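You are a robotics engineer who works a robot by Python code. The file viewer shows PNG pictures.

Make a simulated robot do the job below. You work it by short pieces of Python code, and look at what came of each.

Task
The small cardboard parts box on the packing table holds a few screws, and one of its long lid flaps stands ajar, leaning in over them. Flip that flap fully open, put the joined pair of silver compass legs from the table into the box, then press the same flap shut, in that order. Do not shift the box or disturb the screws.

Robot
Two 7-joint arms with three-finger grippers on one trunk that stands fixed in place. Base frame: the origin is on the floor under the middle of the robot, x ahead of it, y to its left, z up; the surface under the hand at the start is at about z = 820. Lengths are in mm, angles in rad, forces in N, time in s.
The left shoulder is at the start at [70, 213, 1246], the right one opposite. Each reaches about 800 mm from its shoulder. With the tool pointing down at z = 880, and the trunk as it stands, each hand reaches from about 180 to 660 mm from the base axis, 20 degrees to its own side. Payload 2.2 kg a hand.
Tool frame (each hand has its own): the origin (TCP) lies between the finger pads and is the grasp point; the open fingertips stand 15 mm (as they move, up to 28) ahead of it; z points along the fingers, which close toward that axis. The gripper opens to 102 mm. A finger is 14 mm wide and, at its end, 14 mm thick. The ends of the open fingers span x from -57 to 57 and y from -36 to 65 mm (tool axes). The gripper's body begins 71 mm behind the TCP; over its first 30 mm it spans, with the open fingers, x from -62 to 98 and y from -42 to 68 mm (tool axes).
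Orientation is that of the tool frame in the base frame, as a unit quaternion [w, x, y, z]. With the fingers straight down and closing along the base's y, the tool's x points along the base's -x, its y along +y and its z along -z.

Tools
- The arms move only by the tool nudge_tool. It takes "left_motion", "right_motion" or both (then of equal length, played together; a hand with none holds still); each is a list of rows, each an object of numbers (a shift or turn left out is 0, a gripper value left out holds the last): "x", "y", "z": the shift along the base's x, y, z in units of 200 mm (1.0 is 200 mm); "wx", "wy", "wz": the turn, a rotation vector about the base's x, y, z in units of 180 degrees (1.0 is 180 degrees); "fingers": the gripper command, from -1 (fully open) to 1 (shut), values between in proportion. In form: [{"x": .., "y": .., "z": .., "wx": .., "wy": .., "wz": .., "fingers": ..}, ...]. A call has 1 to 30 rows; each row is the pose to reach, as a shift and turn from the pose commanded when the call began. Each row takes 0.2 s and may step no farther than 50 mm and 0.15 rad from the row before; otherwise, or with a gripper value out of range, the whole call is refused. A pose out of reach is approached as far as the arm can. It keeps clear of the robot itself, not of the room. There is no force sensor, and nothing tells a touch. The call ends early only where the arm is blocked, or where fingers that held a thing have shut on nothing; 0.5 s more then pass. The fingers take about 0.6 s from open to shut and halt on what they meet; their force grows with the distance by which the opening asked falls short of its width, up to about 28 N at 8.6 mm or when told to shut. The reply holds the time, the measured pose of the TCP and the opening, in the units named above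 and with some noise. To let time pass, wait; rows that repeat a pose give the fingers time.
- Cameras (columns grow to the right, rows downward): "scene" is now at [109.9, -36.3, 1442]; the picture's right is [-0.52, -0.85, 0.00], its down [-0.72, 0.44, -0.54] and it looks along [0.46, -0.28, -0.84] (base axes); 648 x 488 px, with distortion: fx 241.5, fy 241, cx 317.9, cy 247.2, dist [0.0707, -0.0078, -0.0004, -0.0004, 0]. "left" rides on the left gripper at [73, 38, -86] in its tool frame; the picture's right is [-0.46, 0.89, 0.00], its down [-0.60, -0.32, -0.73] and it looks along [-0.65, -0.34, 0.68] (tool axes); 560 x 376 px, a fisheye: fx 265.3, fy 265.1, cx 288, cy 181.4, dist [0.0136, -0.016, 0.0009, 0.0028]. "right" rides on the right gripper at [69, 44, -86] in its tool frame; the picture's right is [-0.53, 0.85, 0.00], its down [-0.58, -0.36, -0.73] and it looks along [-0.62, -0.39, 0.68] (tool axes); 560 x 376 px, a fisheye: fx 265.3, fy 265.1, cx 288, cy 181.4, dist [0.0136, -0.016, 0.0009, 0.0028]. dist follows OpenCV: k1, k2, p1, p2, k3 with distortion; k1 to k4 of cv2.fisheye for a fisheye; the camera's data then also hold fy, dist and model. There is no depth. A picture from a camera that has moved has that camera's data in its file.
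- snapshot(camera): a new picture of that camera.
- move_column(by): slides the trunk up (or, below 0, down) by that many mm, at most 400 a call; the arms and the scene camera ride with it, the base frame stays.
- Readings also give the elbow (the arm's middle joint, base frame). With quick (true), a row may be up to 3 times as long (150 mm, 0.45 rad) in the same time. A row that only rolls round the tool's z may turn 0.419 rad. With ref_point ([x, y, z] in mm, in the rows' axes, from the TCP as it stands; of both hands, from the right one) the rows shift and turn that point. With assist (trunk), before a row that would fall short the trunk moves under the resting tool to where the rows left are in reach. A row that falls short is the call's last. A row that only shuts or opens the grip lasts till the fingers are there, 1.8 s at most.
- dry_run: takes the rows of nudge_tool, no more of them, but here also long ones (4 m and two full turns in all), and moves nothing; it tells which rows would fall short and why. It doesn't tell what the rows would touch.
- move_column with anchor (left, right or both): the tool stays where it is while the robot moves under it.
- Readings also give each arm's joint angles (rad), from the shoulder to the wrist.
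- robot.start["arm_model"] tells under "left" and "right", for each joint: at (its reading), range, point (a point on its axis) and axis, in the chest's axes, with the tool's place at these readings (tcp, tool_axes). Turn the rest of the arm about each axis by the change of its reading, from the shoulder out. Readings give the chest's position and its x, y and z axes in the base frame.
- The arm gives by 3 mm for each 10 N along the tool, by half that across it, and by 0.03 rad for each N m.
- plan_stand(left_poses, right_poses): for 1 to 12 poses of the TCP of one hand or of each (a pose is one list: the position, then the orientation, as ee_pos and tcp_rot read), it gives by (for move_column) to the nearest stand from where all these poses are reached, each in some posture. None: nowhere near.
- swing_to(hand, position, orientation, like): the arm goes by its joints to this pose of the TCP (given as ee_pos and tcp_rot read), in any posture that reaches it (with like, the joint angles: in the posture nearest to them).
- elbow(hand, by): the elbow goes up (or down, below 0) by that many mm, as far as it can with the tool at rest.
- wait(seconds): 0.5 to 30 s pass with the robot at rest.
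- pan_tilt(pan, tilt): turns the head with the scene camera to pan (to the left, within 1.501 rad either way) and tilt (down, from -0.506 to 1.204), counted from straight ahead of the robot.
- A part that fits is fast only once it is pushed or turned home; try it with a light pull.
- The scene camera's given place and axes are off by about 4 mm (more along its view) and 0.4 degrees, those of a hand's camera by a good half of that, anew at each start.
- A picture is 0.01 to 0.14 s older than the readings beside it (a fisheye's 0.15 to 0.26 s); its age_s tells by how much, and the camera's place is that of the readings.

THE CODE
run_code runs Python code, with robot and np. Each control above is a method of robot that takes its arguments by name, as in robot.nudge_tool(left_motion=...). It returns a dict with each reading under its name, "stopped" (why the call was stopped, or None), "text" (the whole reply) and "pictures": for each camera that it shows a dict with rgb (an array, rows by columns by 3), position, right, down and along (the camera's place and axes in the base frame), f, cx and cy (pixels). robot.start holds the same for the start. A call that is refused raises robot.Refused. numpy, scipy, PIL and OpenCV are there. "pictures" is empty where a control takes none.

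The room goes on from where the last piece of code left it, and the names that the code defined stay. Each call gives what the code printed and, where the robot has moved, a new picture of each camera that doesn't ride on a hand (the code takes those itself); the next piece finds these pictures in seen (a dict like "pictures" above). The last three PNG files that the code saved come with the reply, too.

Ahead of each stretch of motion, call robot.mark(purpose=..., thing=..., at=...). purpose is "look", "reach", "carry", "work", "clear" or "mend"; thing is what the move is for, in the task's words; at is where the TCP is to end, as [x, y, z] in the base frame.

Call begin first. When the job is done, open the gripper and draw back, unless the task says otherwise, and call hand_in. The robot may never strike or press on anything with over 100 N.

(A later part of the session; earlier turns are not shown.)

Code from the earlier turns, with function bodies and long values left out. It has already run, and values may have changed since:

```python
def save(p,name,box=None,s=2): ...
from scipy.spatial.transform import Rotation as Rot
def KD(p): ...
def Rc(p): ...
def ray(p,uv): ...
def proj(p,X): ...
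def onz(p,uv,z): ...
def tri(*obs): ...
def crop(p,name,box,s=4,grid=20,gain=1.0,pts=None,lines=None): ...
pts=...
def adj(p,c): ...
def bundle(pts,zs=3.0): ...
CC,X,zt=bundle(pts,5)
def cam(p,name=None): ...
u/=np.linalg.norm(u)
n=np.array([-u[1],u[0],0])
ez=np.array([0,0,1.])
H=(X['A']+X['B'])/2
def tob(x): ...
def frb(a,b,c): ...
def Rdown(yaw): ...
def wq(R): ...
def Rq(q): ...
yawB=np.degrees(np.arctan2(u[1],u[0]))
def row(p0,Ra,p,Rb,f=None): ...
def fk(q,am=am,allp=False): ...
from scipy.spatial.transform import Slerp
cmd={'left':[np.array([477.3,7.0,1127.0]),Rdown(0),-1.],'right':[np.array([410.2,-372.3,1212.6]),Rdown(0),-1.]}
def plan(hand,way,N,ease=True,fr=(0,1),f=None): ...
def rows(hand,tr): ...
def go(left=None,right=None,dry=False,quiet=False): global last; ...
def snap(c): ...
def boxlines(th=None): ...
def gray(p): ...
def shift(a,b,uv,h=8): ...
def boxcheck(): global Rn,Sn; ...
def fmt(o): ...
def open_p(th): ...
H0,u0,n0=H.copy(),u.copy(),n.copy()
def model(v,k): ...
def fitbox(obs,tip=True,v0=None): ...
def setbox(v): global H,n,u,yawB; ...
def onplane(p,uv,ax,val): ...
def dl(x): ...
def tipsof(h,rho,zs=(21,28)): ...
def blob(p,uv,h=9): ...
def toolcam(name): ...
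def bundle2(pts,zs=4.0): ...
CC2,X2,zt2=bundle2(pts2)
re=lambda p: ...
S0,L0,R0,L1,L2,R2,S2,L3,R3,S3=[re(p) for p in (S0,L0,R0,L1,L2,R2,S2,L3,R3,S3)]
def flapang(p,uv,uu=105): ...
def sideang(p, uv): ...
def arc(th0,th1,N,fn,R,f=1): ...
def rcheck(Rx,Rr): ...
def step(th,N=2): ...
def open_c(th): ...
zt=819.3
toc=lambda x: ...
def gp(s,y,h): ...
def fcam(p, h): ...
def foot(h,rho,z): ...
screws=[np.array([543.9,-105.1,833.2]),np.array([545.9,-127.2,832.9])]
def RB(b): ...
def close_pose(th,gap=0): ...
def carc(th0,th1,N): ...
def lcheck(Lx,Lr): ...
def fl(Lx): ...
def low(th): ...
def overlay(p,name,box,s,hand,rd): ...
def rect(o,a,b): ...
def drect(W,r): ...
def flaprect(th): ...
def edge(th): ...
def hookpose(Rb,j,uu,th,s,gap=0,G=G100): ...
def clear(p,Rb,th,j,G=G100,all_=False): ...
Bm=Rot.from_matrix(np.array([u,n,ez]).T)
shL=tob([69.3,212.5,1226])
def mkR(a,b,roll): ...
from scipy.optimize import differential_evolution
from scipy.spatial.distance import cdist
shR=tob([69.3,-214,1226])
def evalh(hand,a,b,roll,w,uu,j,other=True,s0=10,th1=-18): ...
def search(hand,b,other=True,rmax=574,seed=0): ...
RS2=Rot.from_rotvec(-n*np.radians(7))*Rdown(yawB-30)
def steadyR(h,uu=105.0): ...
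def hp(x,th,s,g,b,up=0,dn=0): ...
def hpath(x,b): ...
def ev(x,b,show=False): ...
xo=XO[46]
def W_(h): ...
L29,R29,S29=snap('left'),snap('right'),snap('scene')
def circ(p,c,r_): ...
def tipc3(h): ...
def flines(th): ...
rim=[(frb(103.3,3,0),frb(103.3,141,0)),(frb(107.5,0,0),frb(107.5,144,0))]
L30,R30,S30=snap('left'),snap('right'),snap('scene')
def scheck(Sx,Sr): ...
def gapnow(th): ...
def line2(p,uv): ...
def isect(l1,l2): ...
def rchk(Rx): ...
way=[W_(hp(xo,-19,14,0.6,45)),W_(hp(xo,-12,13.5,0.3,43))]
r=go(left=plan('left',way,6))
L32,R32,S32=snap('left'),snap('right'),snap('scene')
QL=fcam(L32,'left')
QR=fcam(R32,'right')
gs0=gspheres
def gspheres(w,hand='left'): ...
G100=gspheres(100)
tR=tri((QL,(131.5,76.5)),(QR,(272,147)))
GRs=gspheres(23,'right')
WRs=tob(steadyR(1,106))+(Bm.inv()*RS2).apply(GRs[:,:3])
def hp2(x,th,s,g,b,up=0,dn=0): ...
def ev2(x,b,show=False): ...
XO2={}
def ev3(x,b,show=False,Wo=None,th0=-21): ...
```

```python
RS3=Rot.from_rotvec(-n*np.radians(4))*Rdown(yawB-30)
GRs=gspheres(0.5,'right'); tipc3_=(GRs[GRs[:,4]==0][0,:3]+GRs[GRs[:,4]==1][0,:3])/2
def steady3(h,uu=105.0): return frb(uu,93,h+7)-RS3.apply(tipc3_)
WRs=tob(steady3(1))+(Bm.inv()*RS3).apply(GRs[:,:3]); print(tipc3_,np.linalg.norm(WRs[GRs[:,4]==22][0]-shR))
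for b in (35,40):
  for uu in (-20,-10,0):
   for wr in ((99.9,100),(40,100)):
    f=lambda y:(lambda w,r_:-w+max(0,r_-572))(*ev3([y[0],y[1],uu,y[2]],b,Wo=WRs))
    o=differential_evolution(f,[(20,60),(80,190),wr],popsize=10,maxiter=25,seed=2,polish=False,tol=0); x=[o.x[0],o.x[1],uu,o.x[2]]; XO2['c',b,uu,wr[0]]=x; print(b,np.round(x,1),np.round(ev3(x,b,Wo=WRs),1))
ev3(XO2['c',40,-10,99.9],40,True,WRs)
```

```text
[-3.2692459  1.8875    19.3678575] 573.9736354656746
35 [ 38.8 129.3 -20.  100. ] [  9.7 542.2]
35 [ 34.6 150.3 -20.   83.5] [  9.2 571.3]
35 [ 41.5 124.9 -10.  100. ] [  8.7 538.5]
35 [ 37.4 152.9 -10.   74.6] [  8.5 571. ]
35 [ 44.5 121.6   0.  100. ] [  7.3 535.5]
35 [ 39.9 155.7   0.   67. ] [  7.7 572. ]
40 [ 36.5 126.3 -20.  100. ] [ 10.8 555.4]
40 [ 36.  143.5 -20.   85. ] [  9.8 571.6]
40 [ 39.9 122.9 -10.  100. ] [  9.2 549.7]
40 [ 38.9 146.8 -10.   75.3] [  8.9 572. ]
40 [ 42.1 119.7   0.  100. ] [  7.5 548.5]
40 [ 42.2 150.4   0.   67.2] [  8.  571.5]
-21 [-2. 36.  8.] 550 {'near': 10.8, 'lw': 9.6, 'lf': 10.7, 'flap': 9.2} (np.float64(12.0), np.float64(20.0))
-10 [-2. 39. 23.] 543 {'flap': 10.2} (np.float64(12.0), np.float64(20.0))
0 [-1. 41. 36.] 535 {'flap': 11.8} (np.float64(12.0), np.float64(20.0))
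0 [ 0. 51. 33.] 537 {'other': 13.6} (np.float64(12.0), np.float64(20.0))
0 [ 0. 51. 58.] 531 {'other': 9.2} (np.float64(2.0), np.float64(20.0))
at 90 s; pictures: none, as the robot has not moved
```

```python
x2=XO2['c',40,-10,99.9]; x2[3]=100
xm=[33.5,129,-45,100]
way=[W_(hp2([xo[0]+1,xo[1],xo[2],100],-23,10,2.0,43)),W_(hp2(xm,-23,10,4.5,42)),W_(hp2(x2,-23,12,4.5,40))]
N=12; trl=plan('left',way[:1],4)
sv=cmd['left']; cmd['left']=list(trl[-1]); trl+=plan('left',way[1:],N-4); cmd['left']=sv
pr=cmd['right'][0]
trr=[(pr+[0,0,z],RS2,.48) for z in (1,2.5,4,7)]
sv=cmd['right']; cmd['right']=list(trr[-1]); trr+=plan('right',[(steady3(9),RS3)],N-4,f=1,fr=(.1,.7)); cmd['right']=sv
ok=True
for (p,R,f),(q,Q_,g) in zip(trl,trr):
    G2=gspheres((1-g)*50,'right'); c=clear(tob(p),Bm.inv()*R,-23,1,G100); k=min(c,key=c.get)
    o=(cdist(p+R.apply(G100[:,:3]),q+Q_.apply(G2[:,:3]))-G100[:,3:4]-G2[:,3]).min(); print(tob(p).round(1),k,round(c[k],1),round(o)); ok&=c[k]>3 and o>8
print('from',tob(cmd['left'][0]).round(1))
if ok:
    r=go(left=trl,right=trr)
    L33,R33,S33=snap('left'),snap('right'),snap('scene')
    QL=fcam(L33,'left'); QR=fcam(R33,'right')
    print(fmt(scheck(S33,S29)),gapnow(-23))
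    crop(QL,'left.png',(60,0,500,340),3,gain=1.4,lines=flines(-23)+boxlines())
    crop(QR,'right.png',(0,0,420,300),3,gain=1.5,lines=flines(-23)+rim+foot('right',7.6,H[2])+circ(QR,tipc3('left')[1],7),pts=screws)
```

```text
[-30.3  44.8  17.8] flap 15.4 33
[-30.6  44.5  14.1] lf 12.7 35
[-30.8  44.2  10.4] lf 8.9 36
[-30.9  44.    8.3] lf 6.7 37
[-30.7  44.    7.8] lf 6.0 38
[-29.9  43.8   6.9] lf 5.1 41
[-28.1  43.5   6.1] lf 4.2 44
[-24.4  42.6   5.3] lf 4.0 45
[-18.7  41.2   4.6] lw 4.1 45
[-12.1  39.5   4.1] lf 5.0 43
[-6.1 37.9  3.8] lw 5.2 41
[-2.2 36.9  3.6] flap 6.1 39
from [-30.2  45.   19.9]
left pos [542.1, -128.4, 906.4] err [0.7 1.1 0.5] rot err [ 0.01 -0.13  0.02] w 99.3 chest [-0.9, -0.3, 1226.7] stopped None t 93.3
right pos [642.4, -185.0, 937.1] err [-1.2  0.6 -0.2] rot err [-0.14 -0.04 -0.12] w 0.1 chest [-0.9, -0.3, 1226.7] stopped None t 93.3
A0(1.03,-0.28) lN(2.14,1.48) lF(0.92,1.43) rN(0.16,0.30) ('s', np.float64(10.9), 'gap', np.float64(4.7))
at 93 s; pictures: scene, left.png, right.png
```

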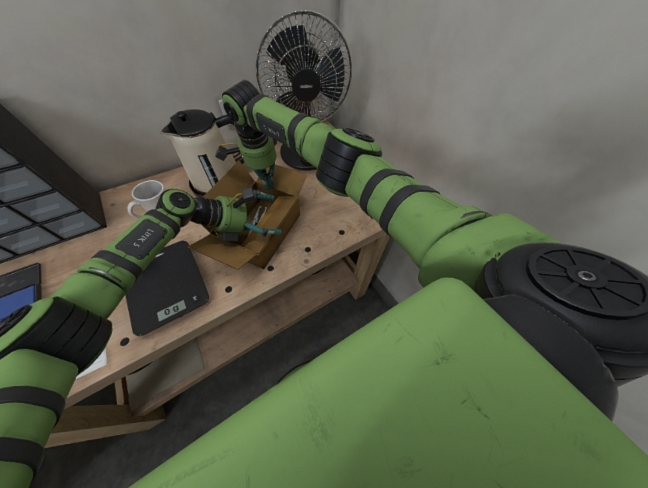

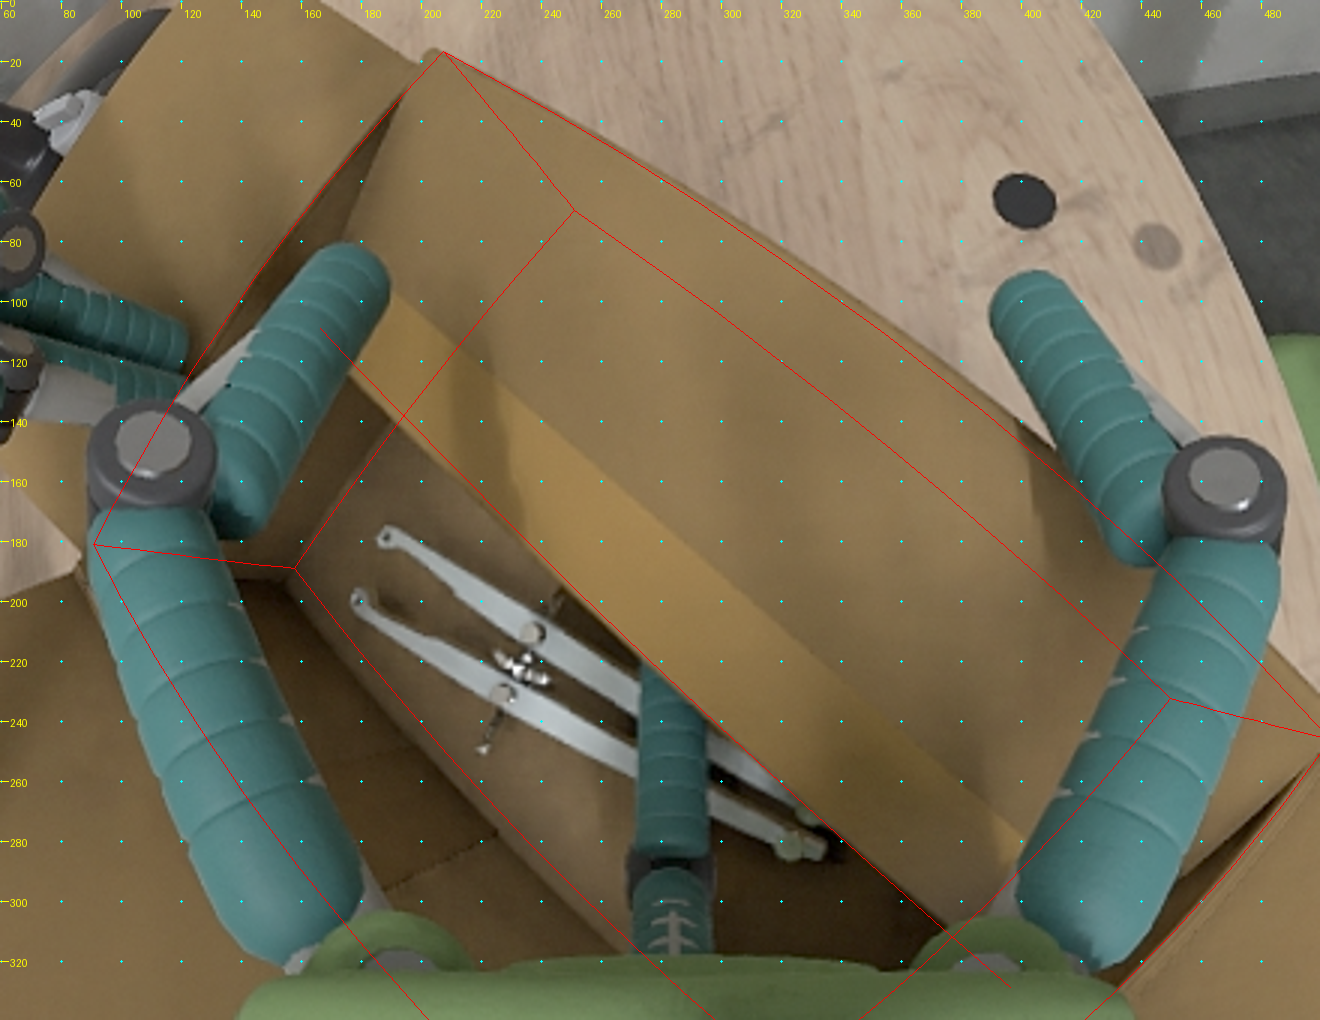

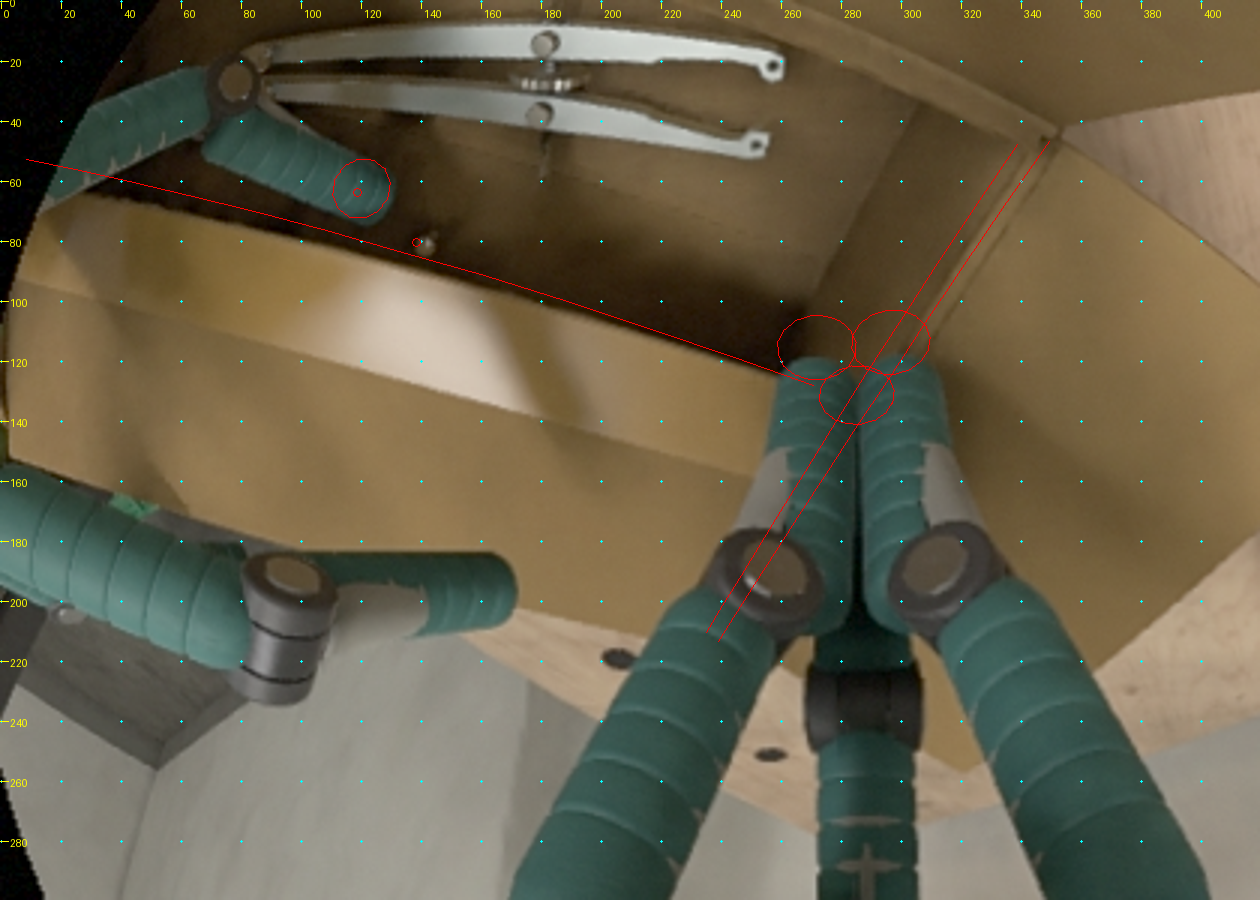

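```python
print('pivots now',[tob(tri((QL,a),(QR,b))[0]).round(1) for a,b in (((237,210.5),(179.5,37.5)),((227.5,230.5),(181.3,14)),((188.3,178.7),(251,47.3)))])
print('pivots 29',[tob(tri((L29,a),(R29,b))[0]).round(1) for a,b in (((204,171.3),(176,45)),((193.5,189.7),(177.5,22)))], 'raw now',[tob(tri((L33,a),(R33,b))[0]).round(1) for a,b in (((237,210.5),(179.5,37.5)),((227.5,230.5),(181.3,14)))])
for a,b in (((60,69.5),(340,280)),((110,82.5),(284,229)),((200,109),(210,157))): print('edge',isect(line2(QR,a),line2(QL,b)).round(1),onplane(QR,a,2,-26)[0],onplane(QL,b,2,-26)[0])
print('hinge',[onplane(QL,uv,2,4) for uv in ((204,15.5),(300,69),(396,139),(495,221))])
print('rim',[onplane(QR,uv,2,0) for uv in ((343,48),(303,110),(352,48),(310,111))])
print('tip',tob(tipc3('left')[1]),tob(tri((QR,(120.5,63.3)),(QL,(284.3,220.3)))[0]),[tob(c).round(1) for c in tipc3('right')])
crop(S33,'a.png',(170,145,330,280),7,grid=10,gain=1.3,lines=boxlines())
```

```text
pivots now [array([ 23.6,  91.8, -60.7]), array([ 19.5, 108.4, -61. ]), array([ 72.7, 103. , -59. ])]
pivots 29 [array([ 21.5,  91.8, -61.7]), array([ 17.7, 108.9, -61.2])] raw now [array([ 22.9,  89.2, -63.9]), array([ 18.8, 106.1, -64.6])]
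edge [ 67.2 -19.9] -50.5 -59.7
edge [ 67.4 -19.5] -8.3 -17.3
edge [ 67.8 -19.4] 55.9 48.2
hinge [array([105.7,   1.4,   4. ]), array([23.6, -0.2,  4. ]), array([-33.1,  -0.5,   4. ]), array([-93. ,  -4.2,   4. ])]
rim [array([105.3, 141.9,   0. ]), array([106. , 102.6,   0. ]), array([109. , 144.1,   0. ]), array([109.7, 103.7,   0. ])]
tip [-10.28807049  68.40686338 -44.29059553] [-10.41446637  68.64904254 -43.85421969] [array([103.8,  98.7,  15.8]), array([103.8,  85.9,  15.9]), array([92.8, 92.3, 15.1])]
at 93 s; pictures: a.png
```

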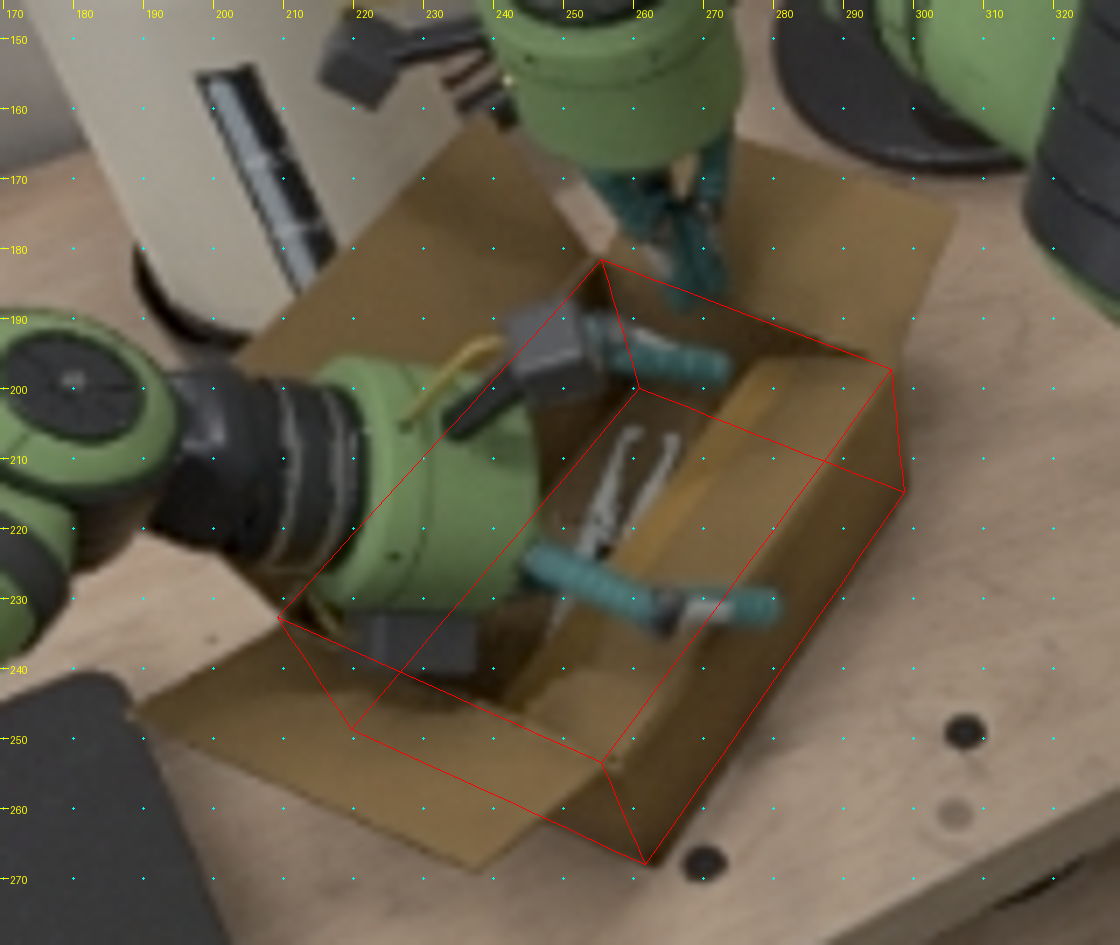

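```python
pl0,RH=cmd['left'][0].copy(),cmd['left'][1]
zp=np.array([-.643,-.766]); mm=np.array([-.766,.643])
def lift(ph,g=8.2):
    a=np.radians(ph-1.5); a0=np.radians(-22.5); d=g*mm+72.5*np.array([np.cos(a)-np.cos(a0),np.sin(a)-np.sin(a0)])-6*(ph+21)/20*zp
    return pl0+d[0]*n+d[1]*ez
r=go(left=plan('left',[(lift(-21,5.5),RH)],5),right=plan('right',[(steady3(-2.3,107.5),RS3)],5))
L34,R34,S34=snap('left'),snap('right'),snap('scene')
flex=r['chest position'][0]+0.9; print('flex',flex); pl0=pl0-np.array([0.7*flex,0,-0.4*flex])
r=go(left=[(lift(-21),RH,-1)]+[(lift(ph),RH,-1) for ph in np.linspace(-20.2,-12,9)])
L35,R35,S35=snap('left'),snap('right'),snap('scene')
QL=fcam(L35,'left'); QR=fcam(R35,'right')
SP=dict(A0=(262,266),lN=(237,267),lF=(192,246),rN=(304,176))
print(fmt(scheck(S34,S33)));print(fmt(scheck(S35,S34)))
crop(QL,'left.png',(60,0,500,340),3,gain=1.4)
crop(R34,'a.png',(0,0,420,300),2,gain=1.5)
crop(QR,'right.png',(0,0,420,300),3,gain=1.5)
```

```text
left pos [537.2, -131.8, 909.7] err [-0.7 -0.   0.3] rot err [-0.06 -0.21  0.06] w 99.3 chest [-1.8, -0.4, 1225.9] stopped None t 94.7
right pos [644.9, -187.8, 929.3] err [-0.  -0.1  3.3] rot err [-0.46 -0.21 -0.2 ] w 0.1 chest [-1.8, -0.4, 1225.9] stopped None t 94.7
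flex -0.9
left pos [540.3, -129.9, 925.4] err [-0.9  0.2  1.7] rot err [-0.1  -0.17  0.13] w 99.3 chest [-1.7, -0.4, 1225.8] stopped None t 97.6
A0(0.06,-0.04) lN(0.08,-0.12) lF(0.09,-0.03) rN(-0.10,0.22)
A0(-0.02,-0.02) lN(0.01,-0.02) lF(0.13,-0.02) rN(0.01,-0.00)
at 98 s; pictures: scene, left.png, a.png, right.png
```

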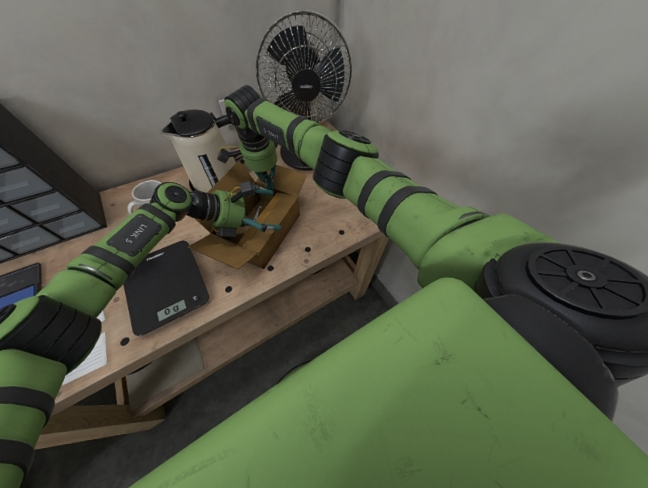

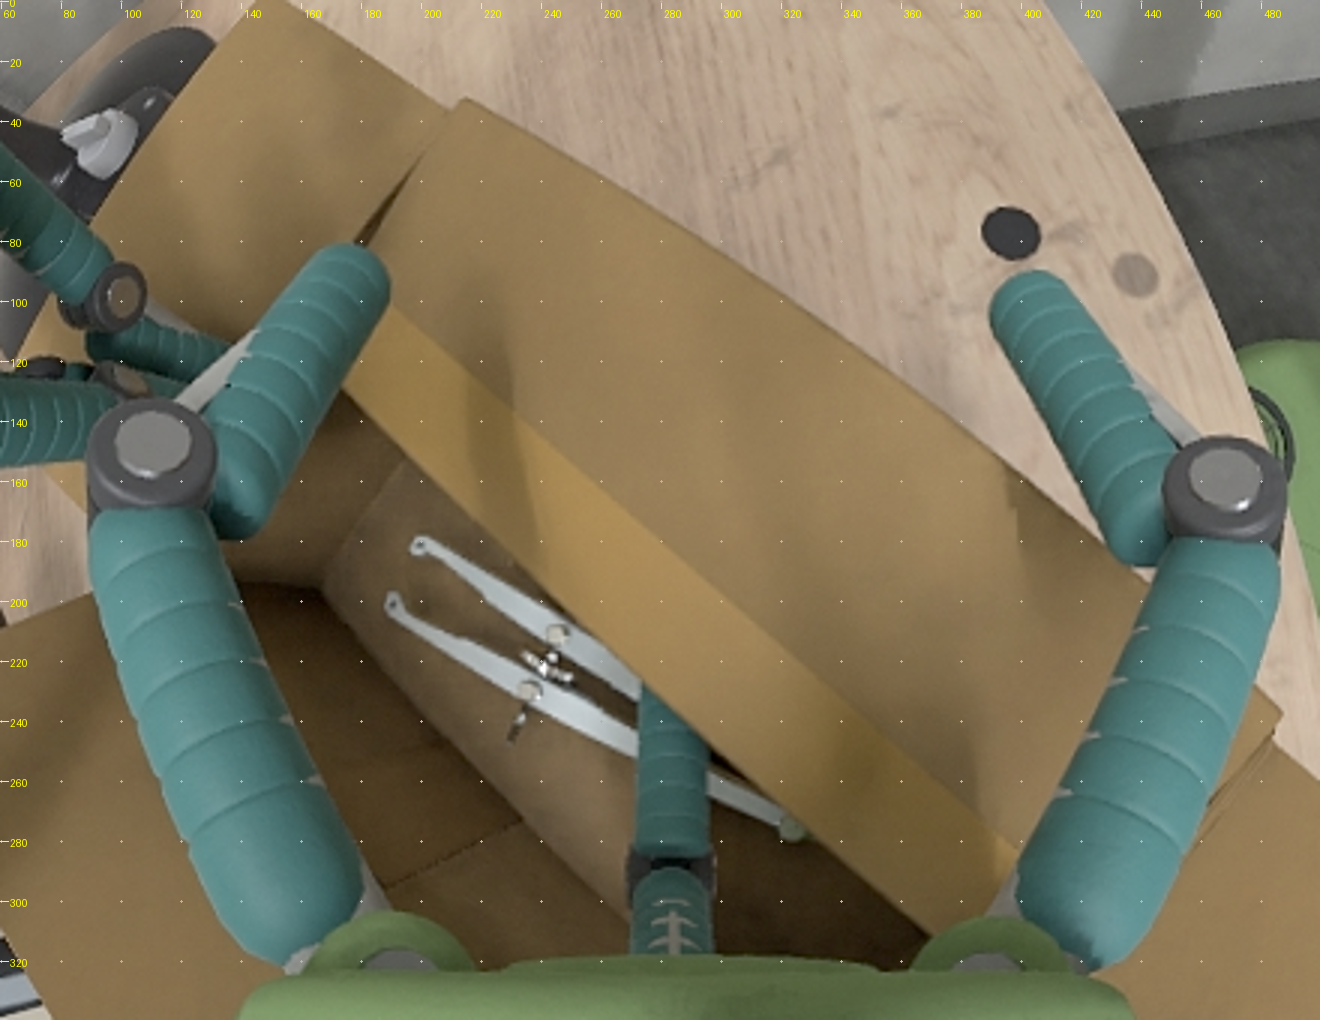

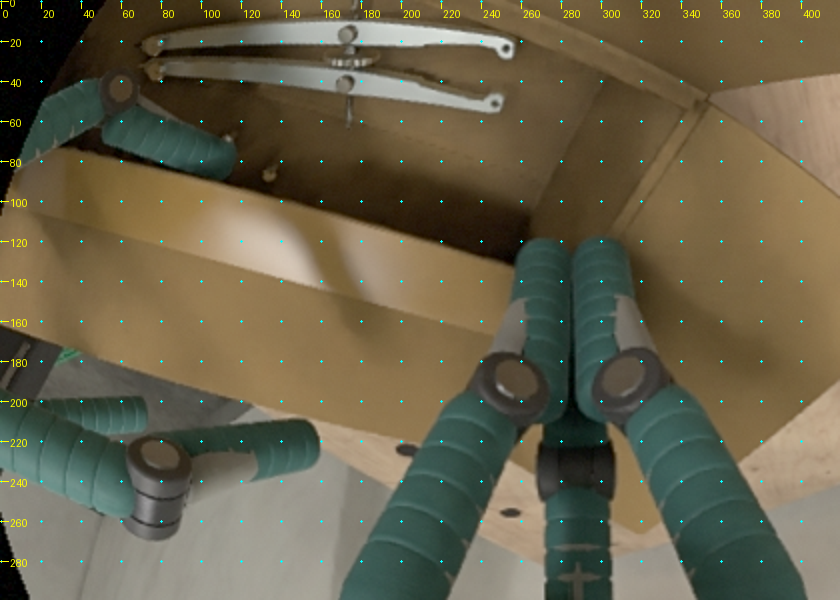

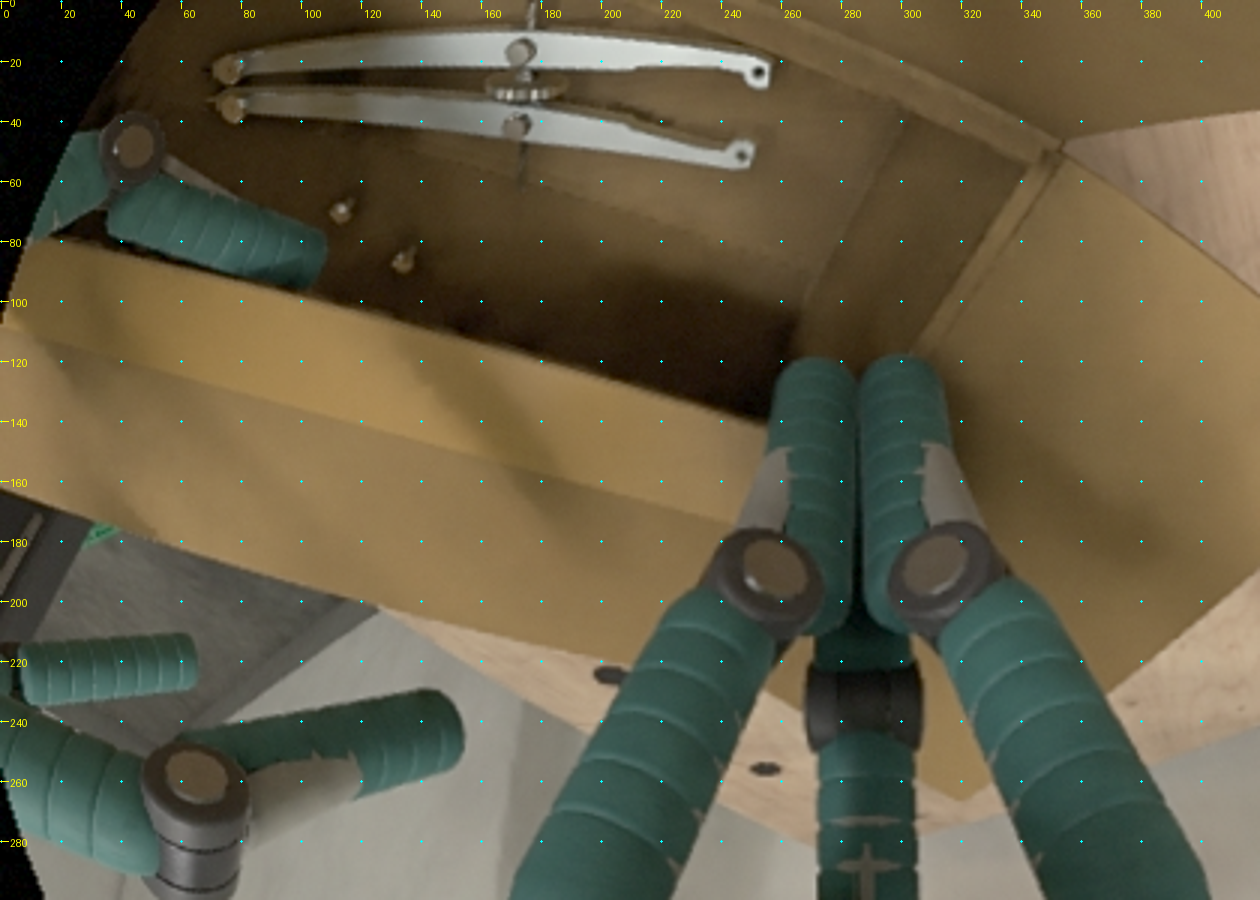

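```python
e=isect(line2(QR,(110,99.5)),line2(QL,(284,238.5))); h=isect(line2(QR,(150,208)),line2(QL,(300,85))); print(e,h,np.degrees(np.arctan2(*(e-h)[::-1])))
r=go(left=[(lift(ph),RH,-1) for ph in np.linspace(-11,-4.5,7)])
L36,R36,S36=snap('left'),snap('right'),snap('scene')
QL=fcam(L36,'left'); QR=fcam(R36,'right')
print(fmt(scheck(S36,S34)))
crop(QL,'left.png',(60,0,500,340),3,gain=1.4)
crop(QR,'right.png',(0,0,420,300),3,gain=1.5)
crop(S36,'a.png',(170,145,330,280),7,grid=10,gain=1.3)
```

```text
[71.07740931 -8.61725622] [0.14932335 6.00199544] -11.64635072459145
left pos [542.9, -126.9, 934.9] err [-0.9  1.5  0.1] rot err [-0.1  -0.17  0.13] w 100.0 chest [-1.6, -0.4, 1225.8] stopped None t 99.3
A0(-0.03,-0.05) lN(0.06,-0.06) lF(0.20,0.00) rN(0.10,-0.14)
at 99 s; pictures: scene, left.png, right.png, a.png
```

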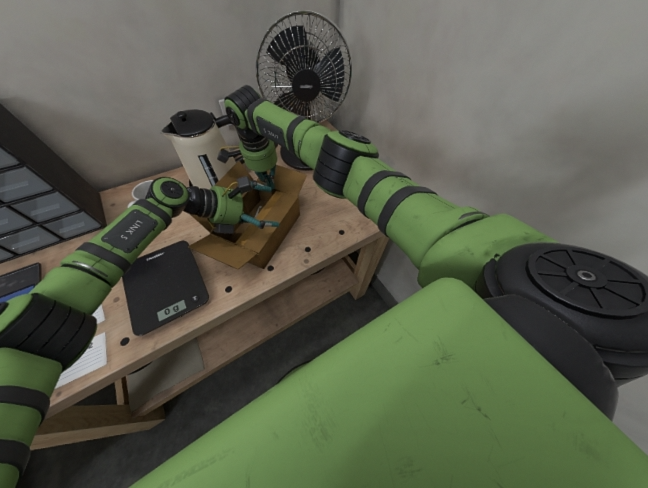

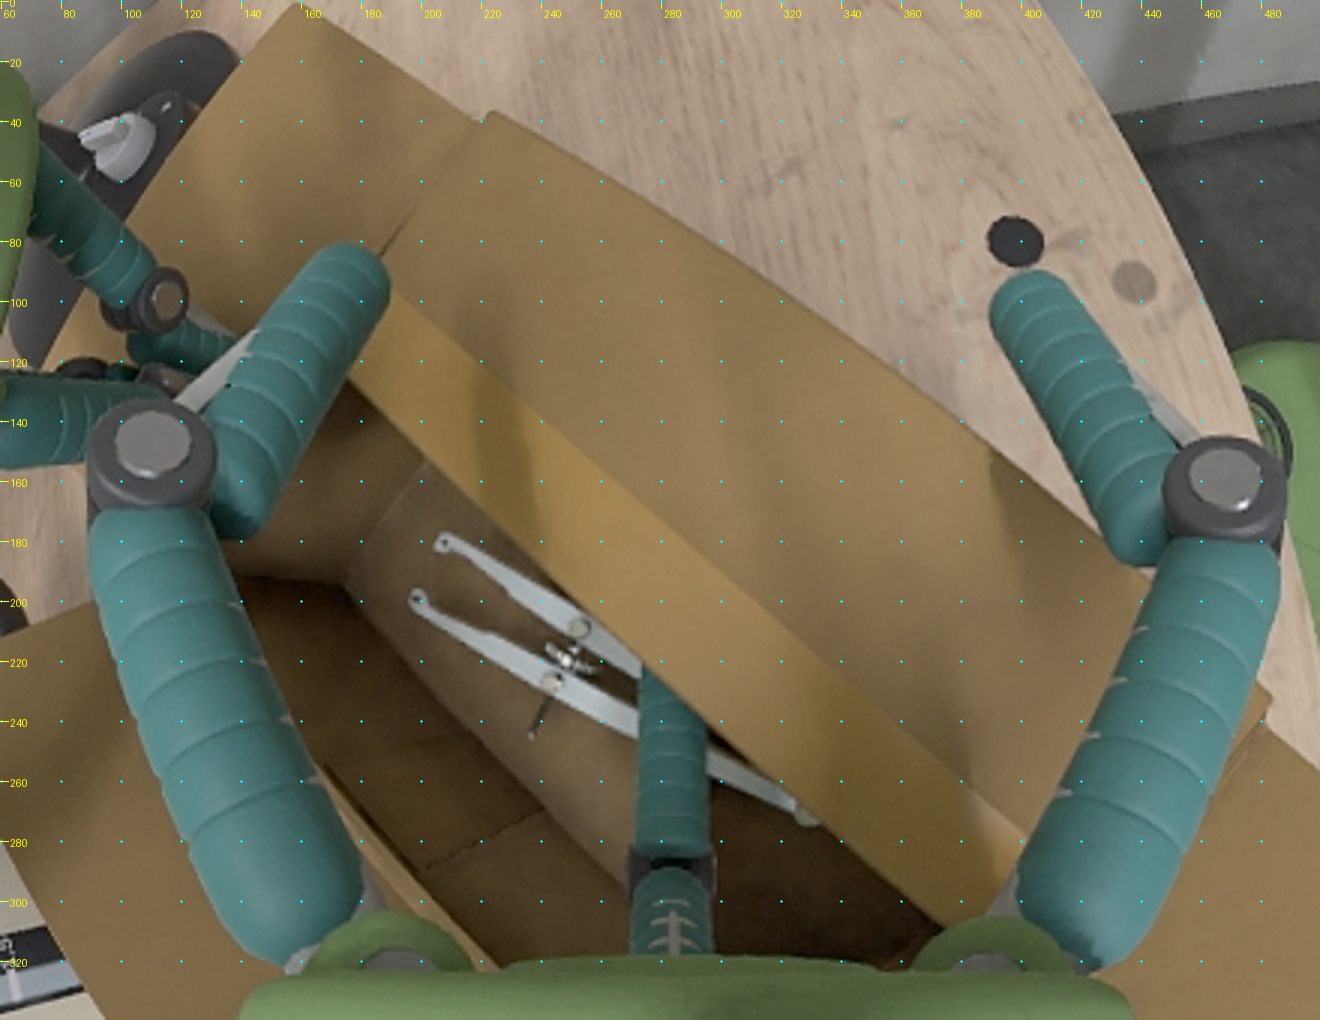

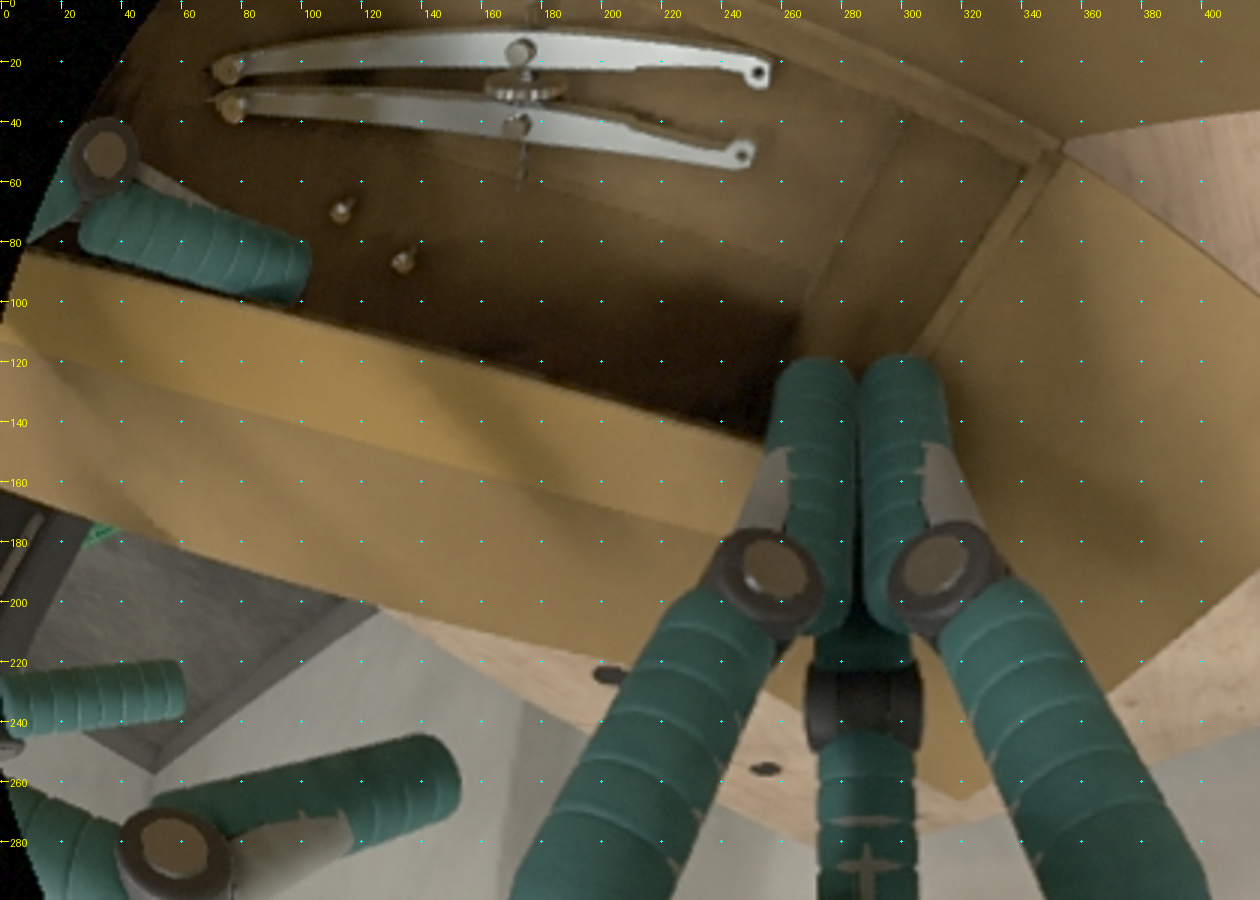

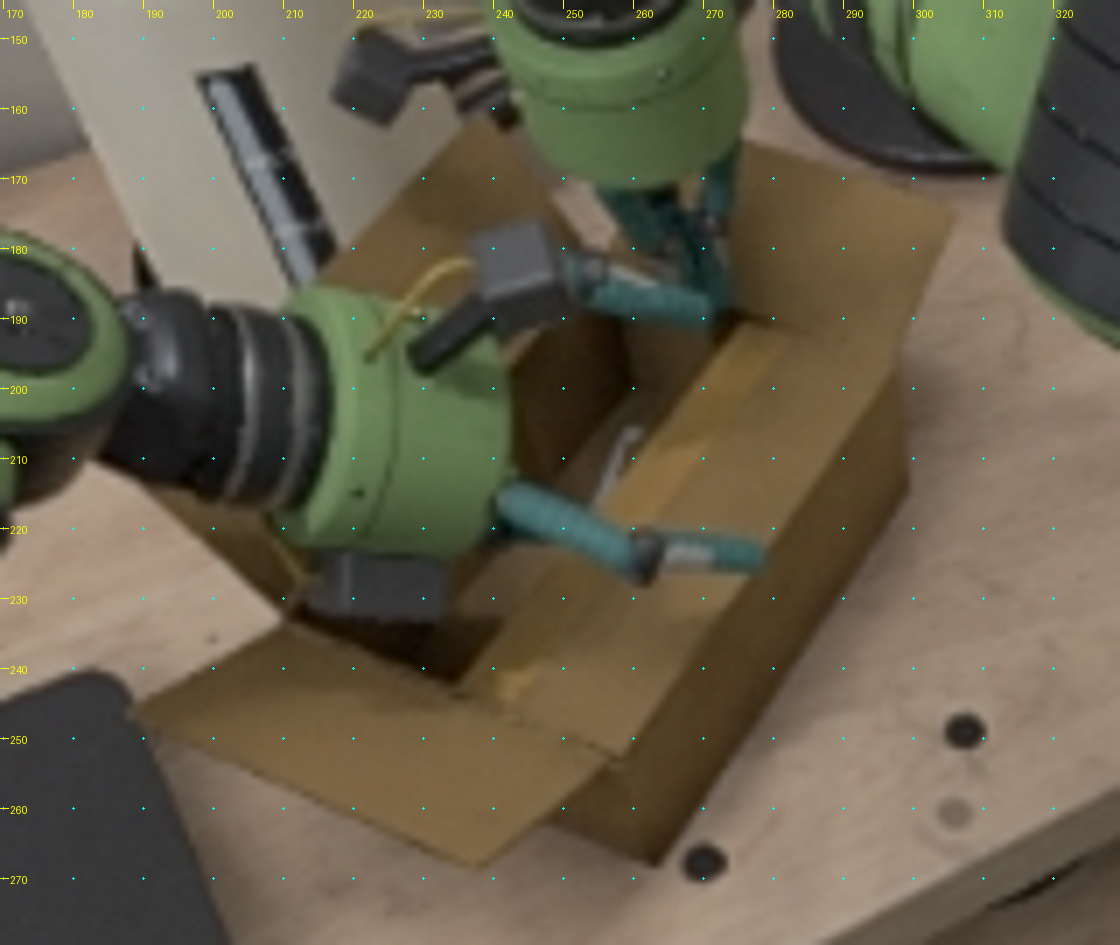

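```python
e=isect(line2(QR,(110,105.7)),line2(QL,(284,230.5))); h=isect(line2(QR,(150,208)),line2(QL,(300,82.5))); print(e,h,np.degrees(np.arctan2(*(e-h)[::-1])),tob(tipc3('left')[1]))
p1=lift(-2.5)
r=go(left=[(lift(-3.5),RH,-1),(p1,RH,-1),(p1+4*n+1.5*ez,RH,-1),(p1+9*n+2*ez-2*u,RH,-1),(p1+14*n+5*ez-6*u,RH,-1),(p1+17*n+15*ez-14*u,RH,-1),(p1+18*n+35*ez-30*u,RH,-1)])
S37=snap('scene'); print(fmt(scheck(S37,S34)))
GR=gspheres(100,'right'); midR=(GR[GR[:,4]==0][0,:3]+GR[GR[:,4]==2][0,:3])/2
yaw0=np.degrees(np.arctan2(u0[1],u0[0])); RPu=Rot.from_rotvec(u0*np.radians(20))*Rdown(yaw0-60)
def push(du,dn,z=-35): return H0+(-40+du)*u0+(-7.5+dn)*n0+z*ez-RPu.apply(midR)
N=20
trl=plan('left',[(frb(-170,70,215),RH)],12); trl+=[trl[-1]]*(N-12)
pr=cmd['right'][0]; sl=Slerp([0,1],Rot.concatenate([RS3,RPu]))
trr=plan('right',[(pr+[0,0,35],RS3),(push(40,-5,48),sl(.8)),(push(14,-30,5),RPu),(push(12,-24),RPu)],N,f=-1,fr=(.25,.65))
setbox([3.5,-8.5,4.6]); Bm=Rot.from_matrix(np.array([u,n,ez]).T); ok=True
for i,((p,R,f),(q,Q_,g)) in enumerate(zip(trl,trr)):
    G2=gspheres((1-g)*50,'right'); c=clear(tob(p),Bm.inv()*R,-2,1,G100,True); k=min(c,key=c.get); c2=clear(tob(q),Bm.inv()*Q_,-2,1,G2,True); k2=min(c2,key=c2.get); W2=q+Q_.apply(G2[:,:3])
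    o=(cdist(p+R.apply(G100[:,:3]),W2)-G100[:,3:4]-G2[:,3]).min(); print(k,round(c[k]),'|',k2,round(c2[k2]),'table',round((W2[:,2]-G2[:,3]).min()-zt),'hands',round(o)); ok&=c[k]>8 and o>12 and (i==0 or c2[k2]>5)
if ok:
    robot.mark(purpose='mend',thing='cardboard parts box: slide it back to where it stood',at=[float(a) for a in push(0,0)])
    r=go(left=trl,right=trr)
    L38,R38,S38=snap('left'),snap('right'),snap('scene')
    crop(S38,'a.png',(170,145,330,280),7,grid=10,gain=1.3,pts=[X2[k] for k in list(X)[:14] if k not in 'EF'])
    crop(L38,'left.png',(0,0,560,376),2,gain=1.3,lines=boxlines(0))
    crop(R38,'right.png',(0,0,560,376),2,gain=1.3,lines=boxlines(0))
```

```text
[72.2546695  -2.21809442] [0.44196939 6.1320711 ] -6.632397760279967 [-11.36612327  70.20542457 -15.91342442]
left pos [543.5, -93.0, 971.6] err [ 0.1  0.1 -1.1] rot err [ 0.02 -0.2   0.23] w 99.5 chest [-1.8, -0.4, 1225.8] stopped None t 101.3
A0(-0.08,-0.06) lN(-0.02,-0.04) lF(0.41,-0.44) rN(0.04,-0.46)
flap 25 | rf 3 table 88 hands 39
flap 33 | rf 14 table 99 hands 47
farf 43 | rf 25 table 111 hands 58
farf 49 | rf 28 table 115 hands 70
farf 58 | rf 29 table 115 hands 80
farf 71 | flap 29 table 113 hands 88
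lf 80 | flap 26 table 111 hands 95
lf 89 | flap 23 table 109 hands 102
lf 99 | near 19 table 106 hands 106
lf 110 | flap 26 table 104 hands 109
lf 119 | flap 27 table 101 hands 113
lf 125 | flap 29 table 99 hands 117
lf 125 | flap 33 table 96 hands 117
lf 125 | flap 26 table 84 hands 124
lf 125 | flap 18 table 67 hands 134
lf 125 | flap 13 table 51 hands 144
lf 125 | near 14 table 39 hands 150
lf 125 | near 13 table 27 hands 151
lf 125 | near 11 table 18 hands 151
lf 125 | near 9 table 12 hands 152
left pos [479.6, 29.7, 1116.4] err [ 0.3 -0.1 -0.9] rot err [ 0.16 -0.05  0.15] w 99.5 chest [0.5, 0.4, 1226.7] stopped None t 106.3
right pos [446.6, -146.9, 863.3] err [-1.7 -0.1 -2.1] rot err [ 0.01 -0.18 -0.09] w 99.8 chest [0.5, 0.4, 1226.7] stopped None t 106.3
at 106 s; pictures: scene, a.png, left.png, right.png
```

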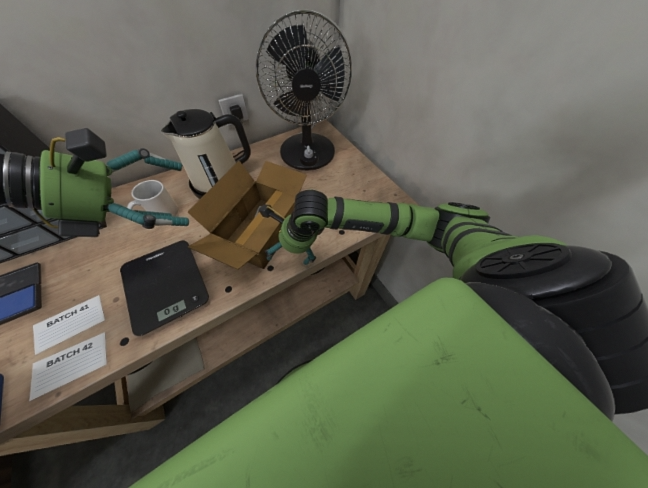

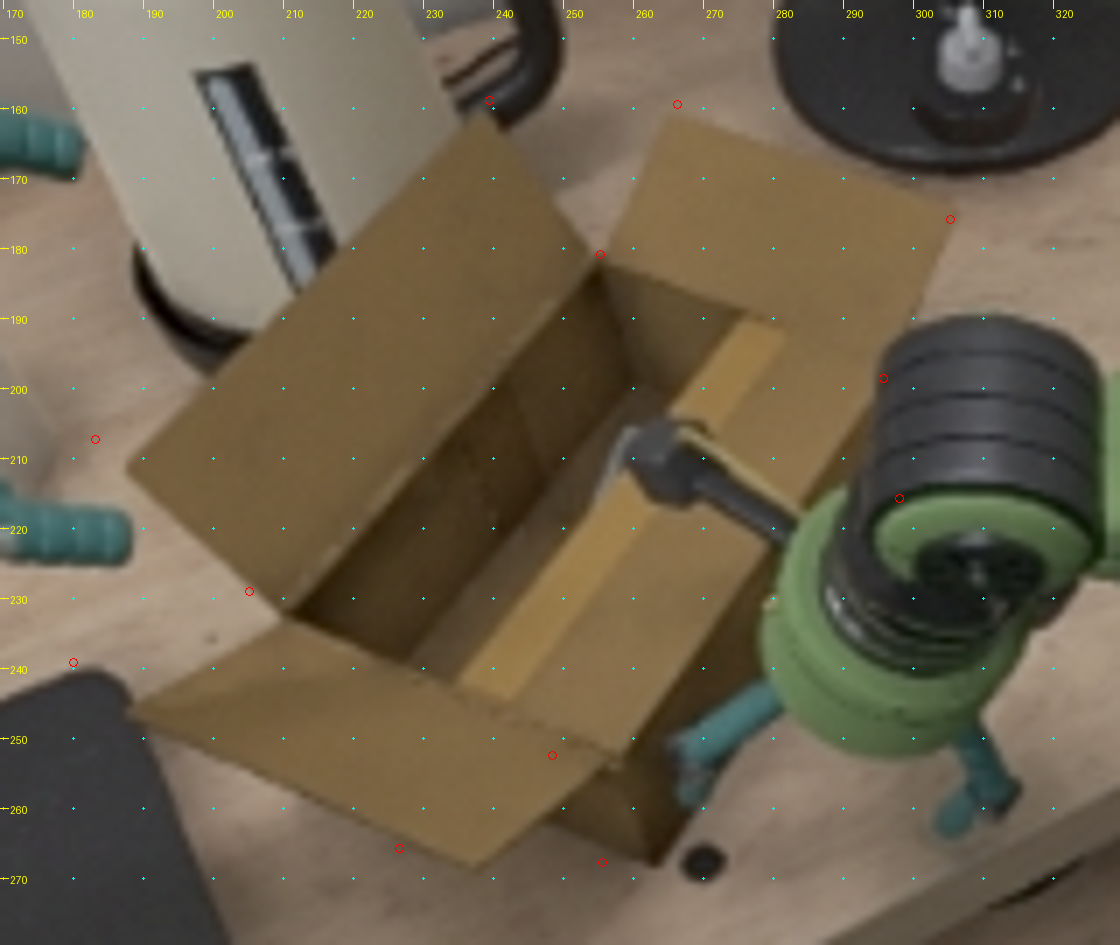

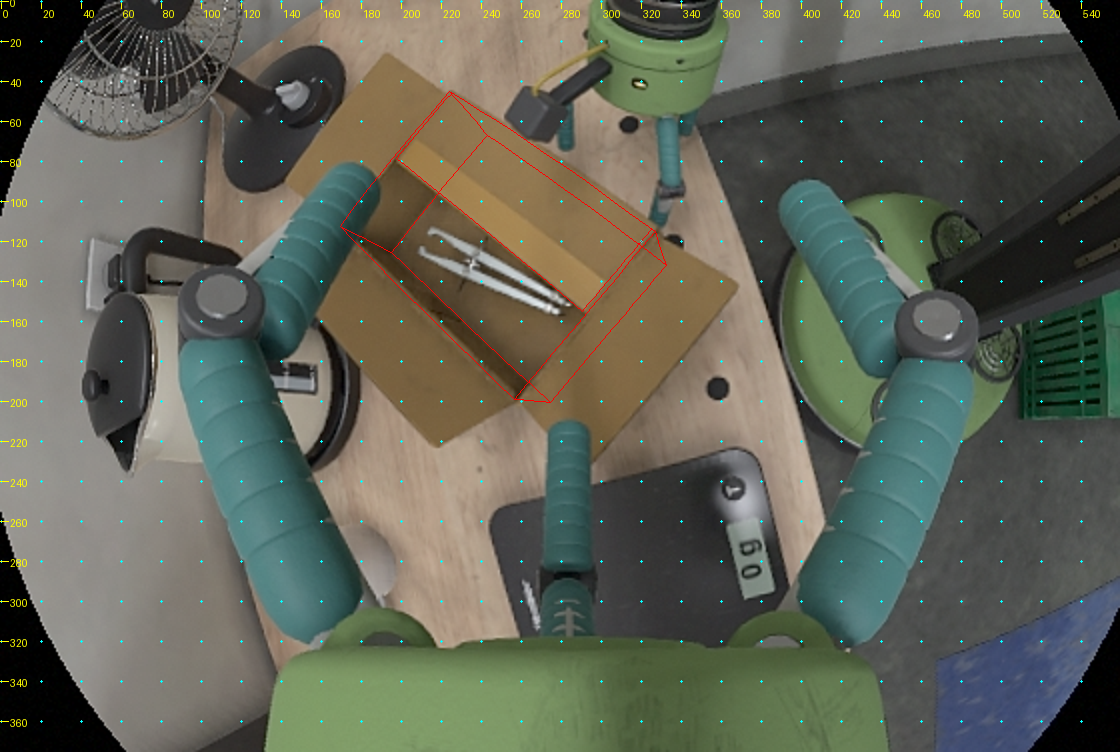

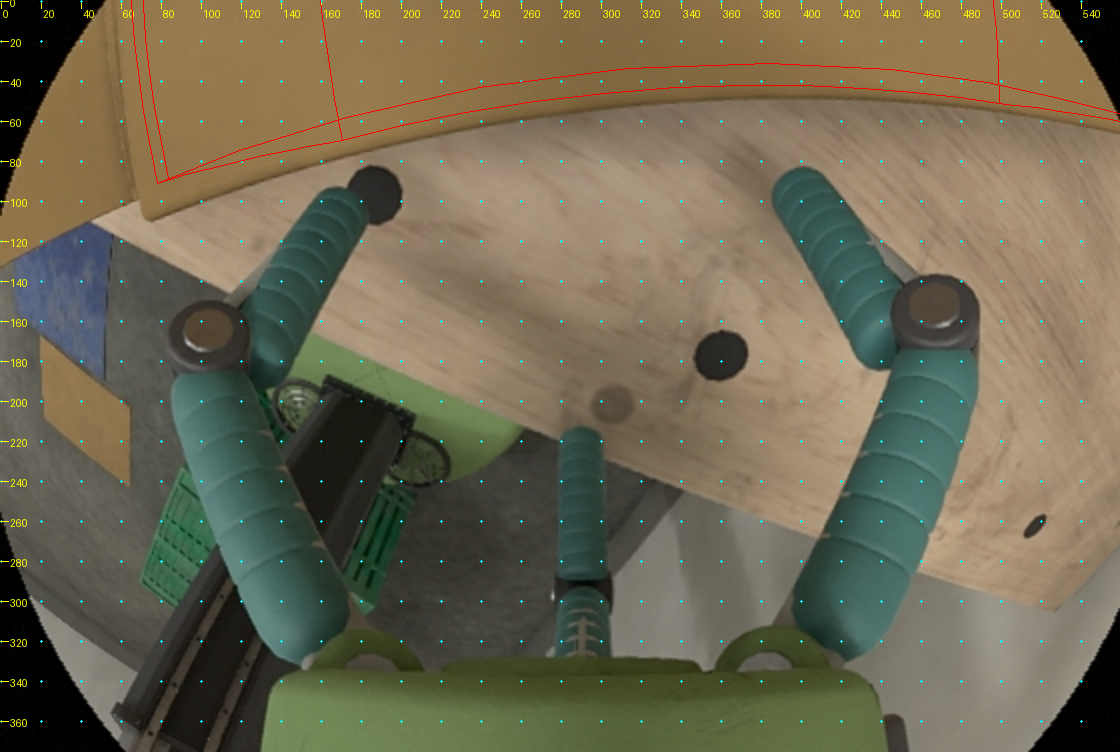

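```python
ks=['A0','A','C','D','farL','farR']
b0=fitbox([(k,S0,pts[k][0][1]) for k in ks],False)
b1=fitbox([(k,S38,uv) for k,uv in zip(ks,[(263.2,268.7),(257,254.5),(255.3,181.8),(210,232.5),(187.2,211),(238.5,160)])],False)
print(b1-b0)
r=go(right=plan('right',[(push(9.5,-15,-33),RPu),(push(1.5,-2.5,-33),RPu)],12))
L39,R39,S39=snap('left'),snap('right'),snap('scene')
setbox([0,0,0])
crop(S39,'a.png',(170,145,330,280),7,grid=10,gain=1.3,pts=[X2[k] for k in list(X)[:14] if k not in 'EF'])
crop(L39,'left.png',(120,0,400,260),4,gain=1.3,lines=boxlines(0))
```

```text
du,dn,yaw,dflap,tip [ 0.1 -0.5 -0.4  0. ] rms 0.3
[('A0', 0.1), ('A', 0.6), ('C', 0.5), ('D', 0.4), ('farL', 0.6), ('farR', 0.2)]
du,dn,yaw,dflap,tip [  2.68 -10.68   4.44   0.  ] rms 0.52
[('A0', 0.4), ('A', 1.4), ('C', 0.1), ('D', 0.2), ('farL', 0.9), ('farR', 0.6)]
[  2.57885571 -10.17978104   4.84163215   0.        ]
right pos [461.9, -127.7, 867.7] err [-0.2 -0.4  0.3] rot err [ 0.22 -0.32 -0.07] w 99.8 chest [0.4, 0.4, 1226.7] stopped None t 109.0
at 109 s; pictures: scene, a.png, left.png
```

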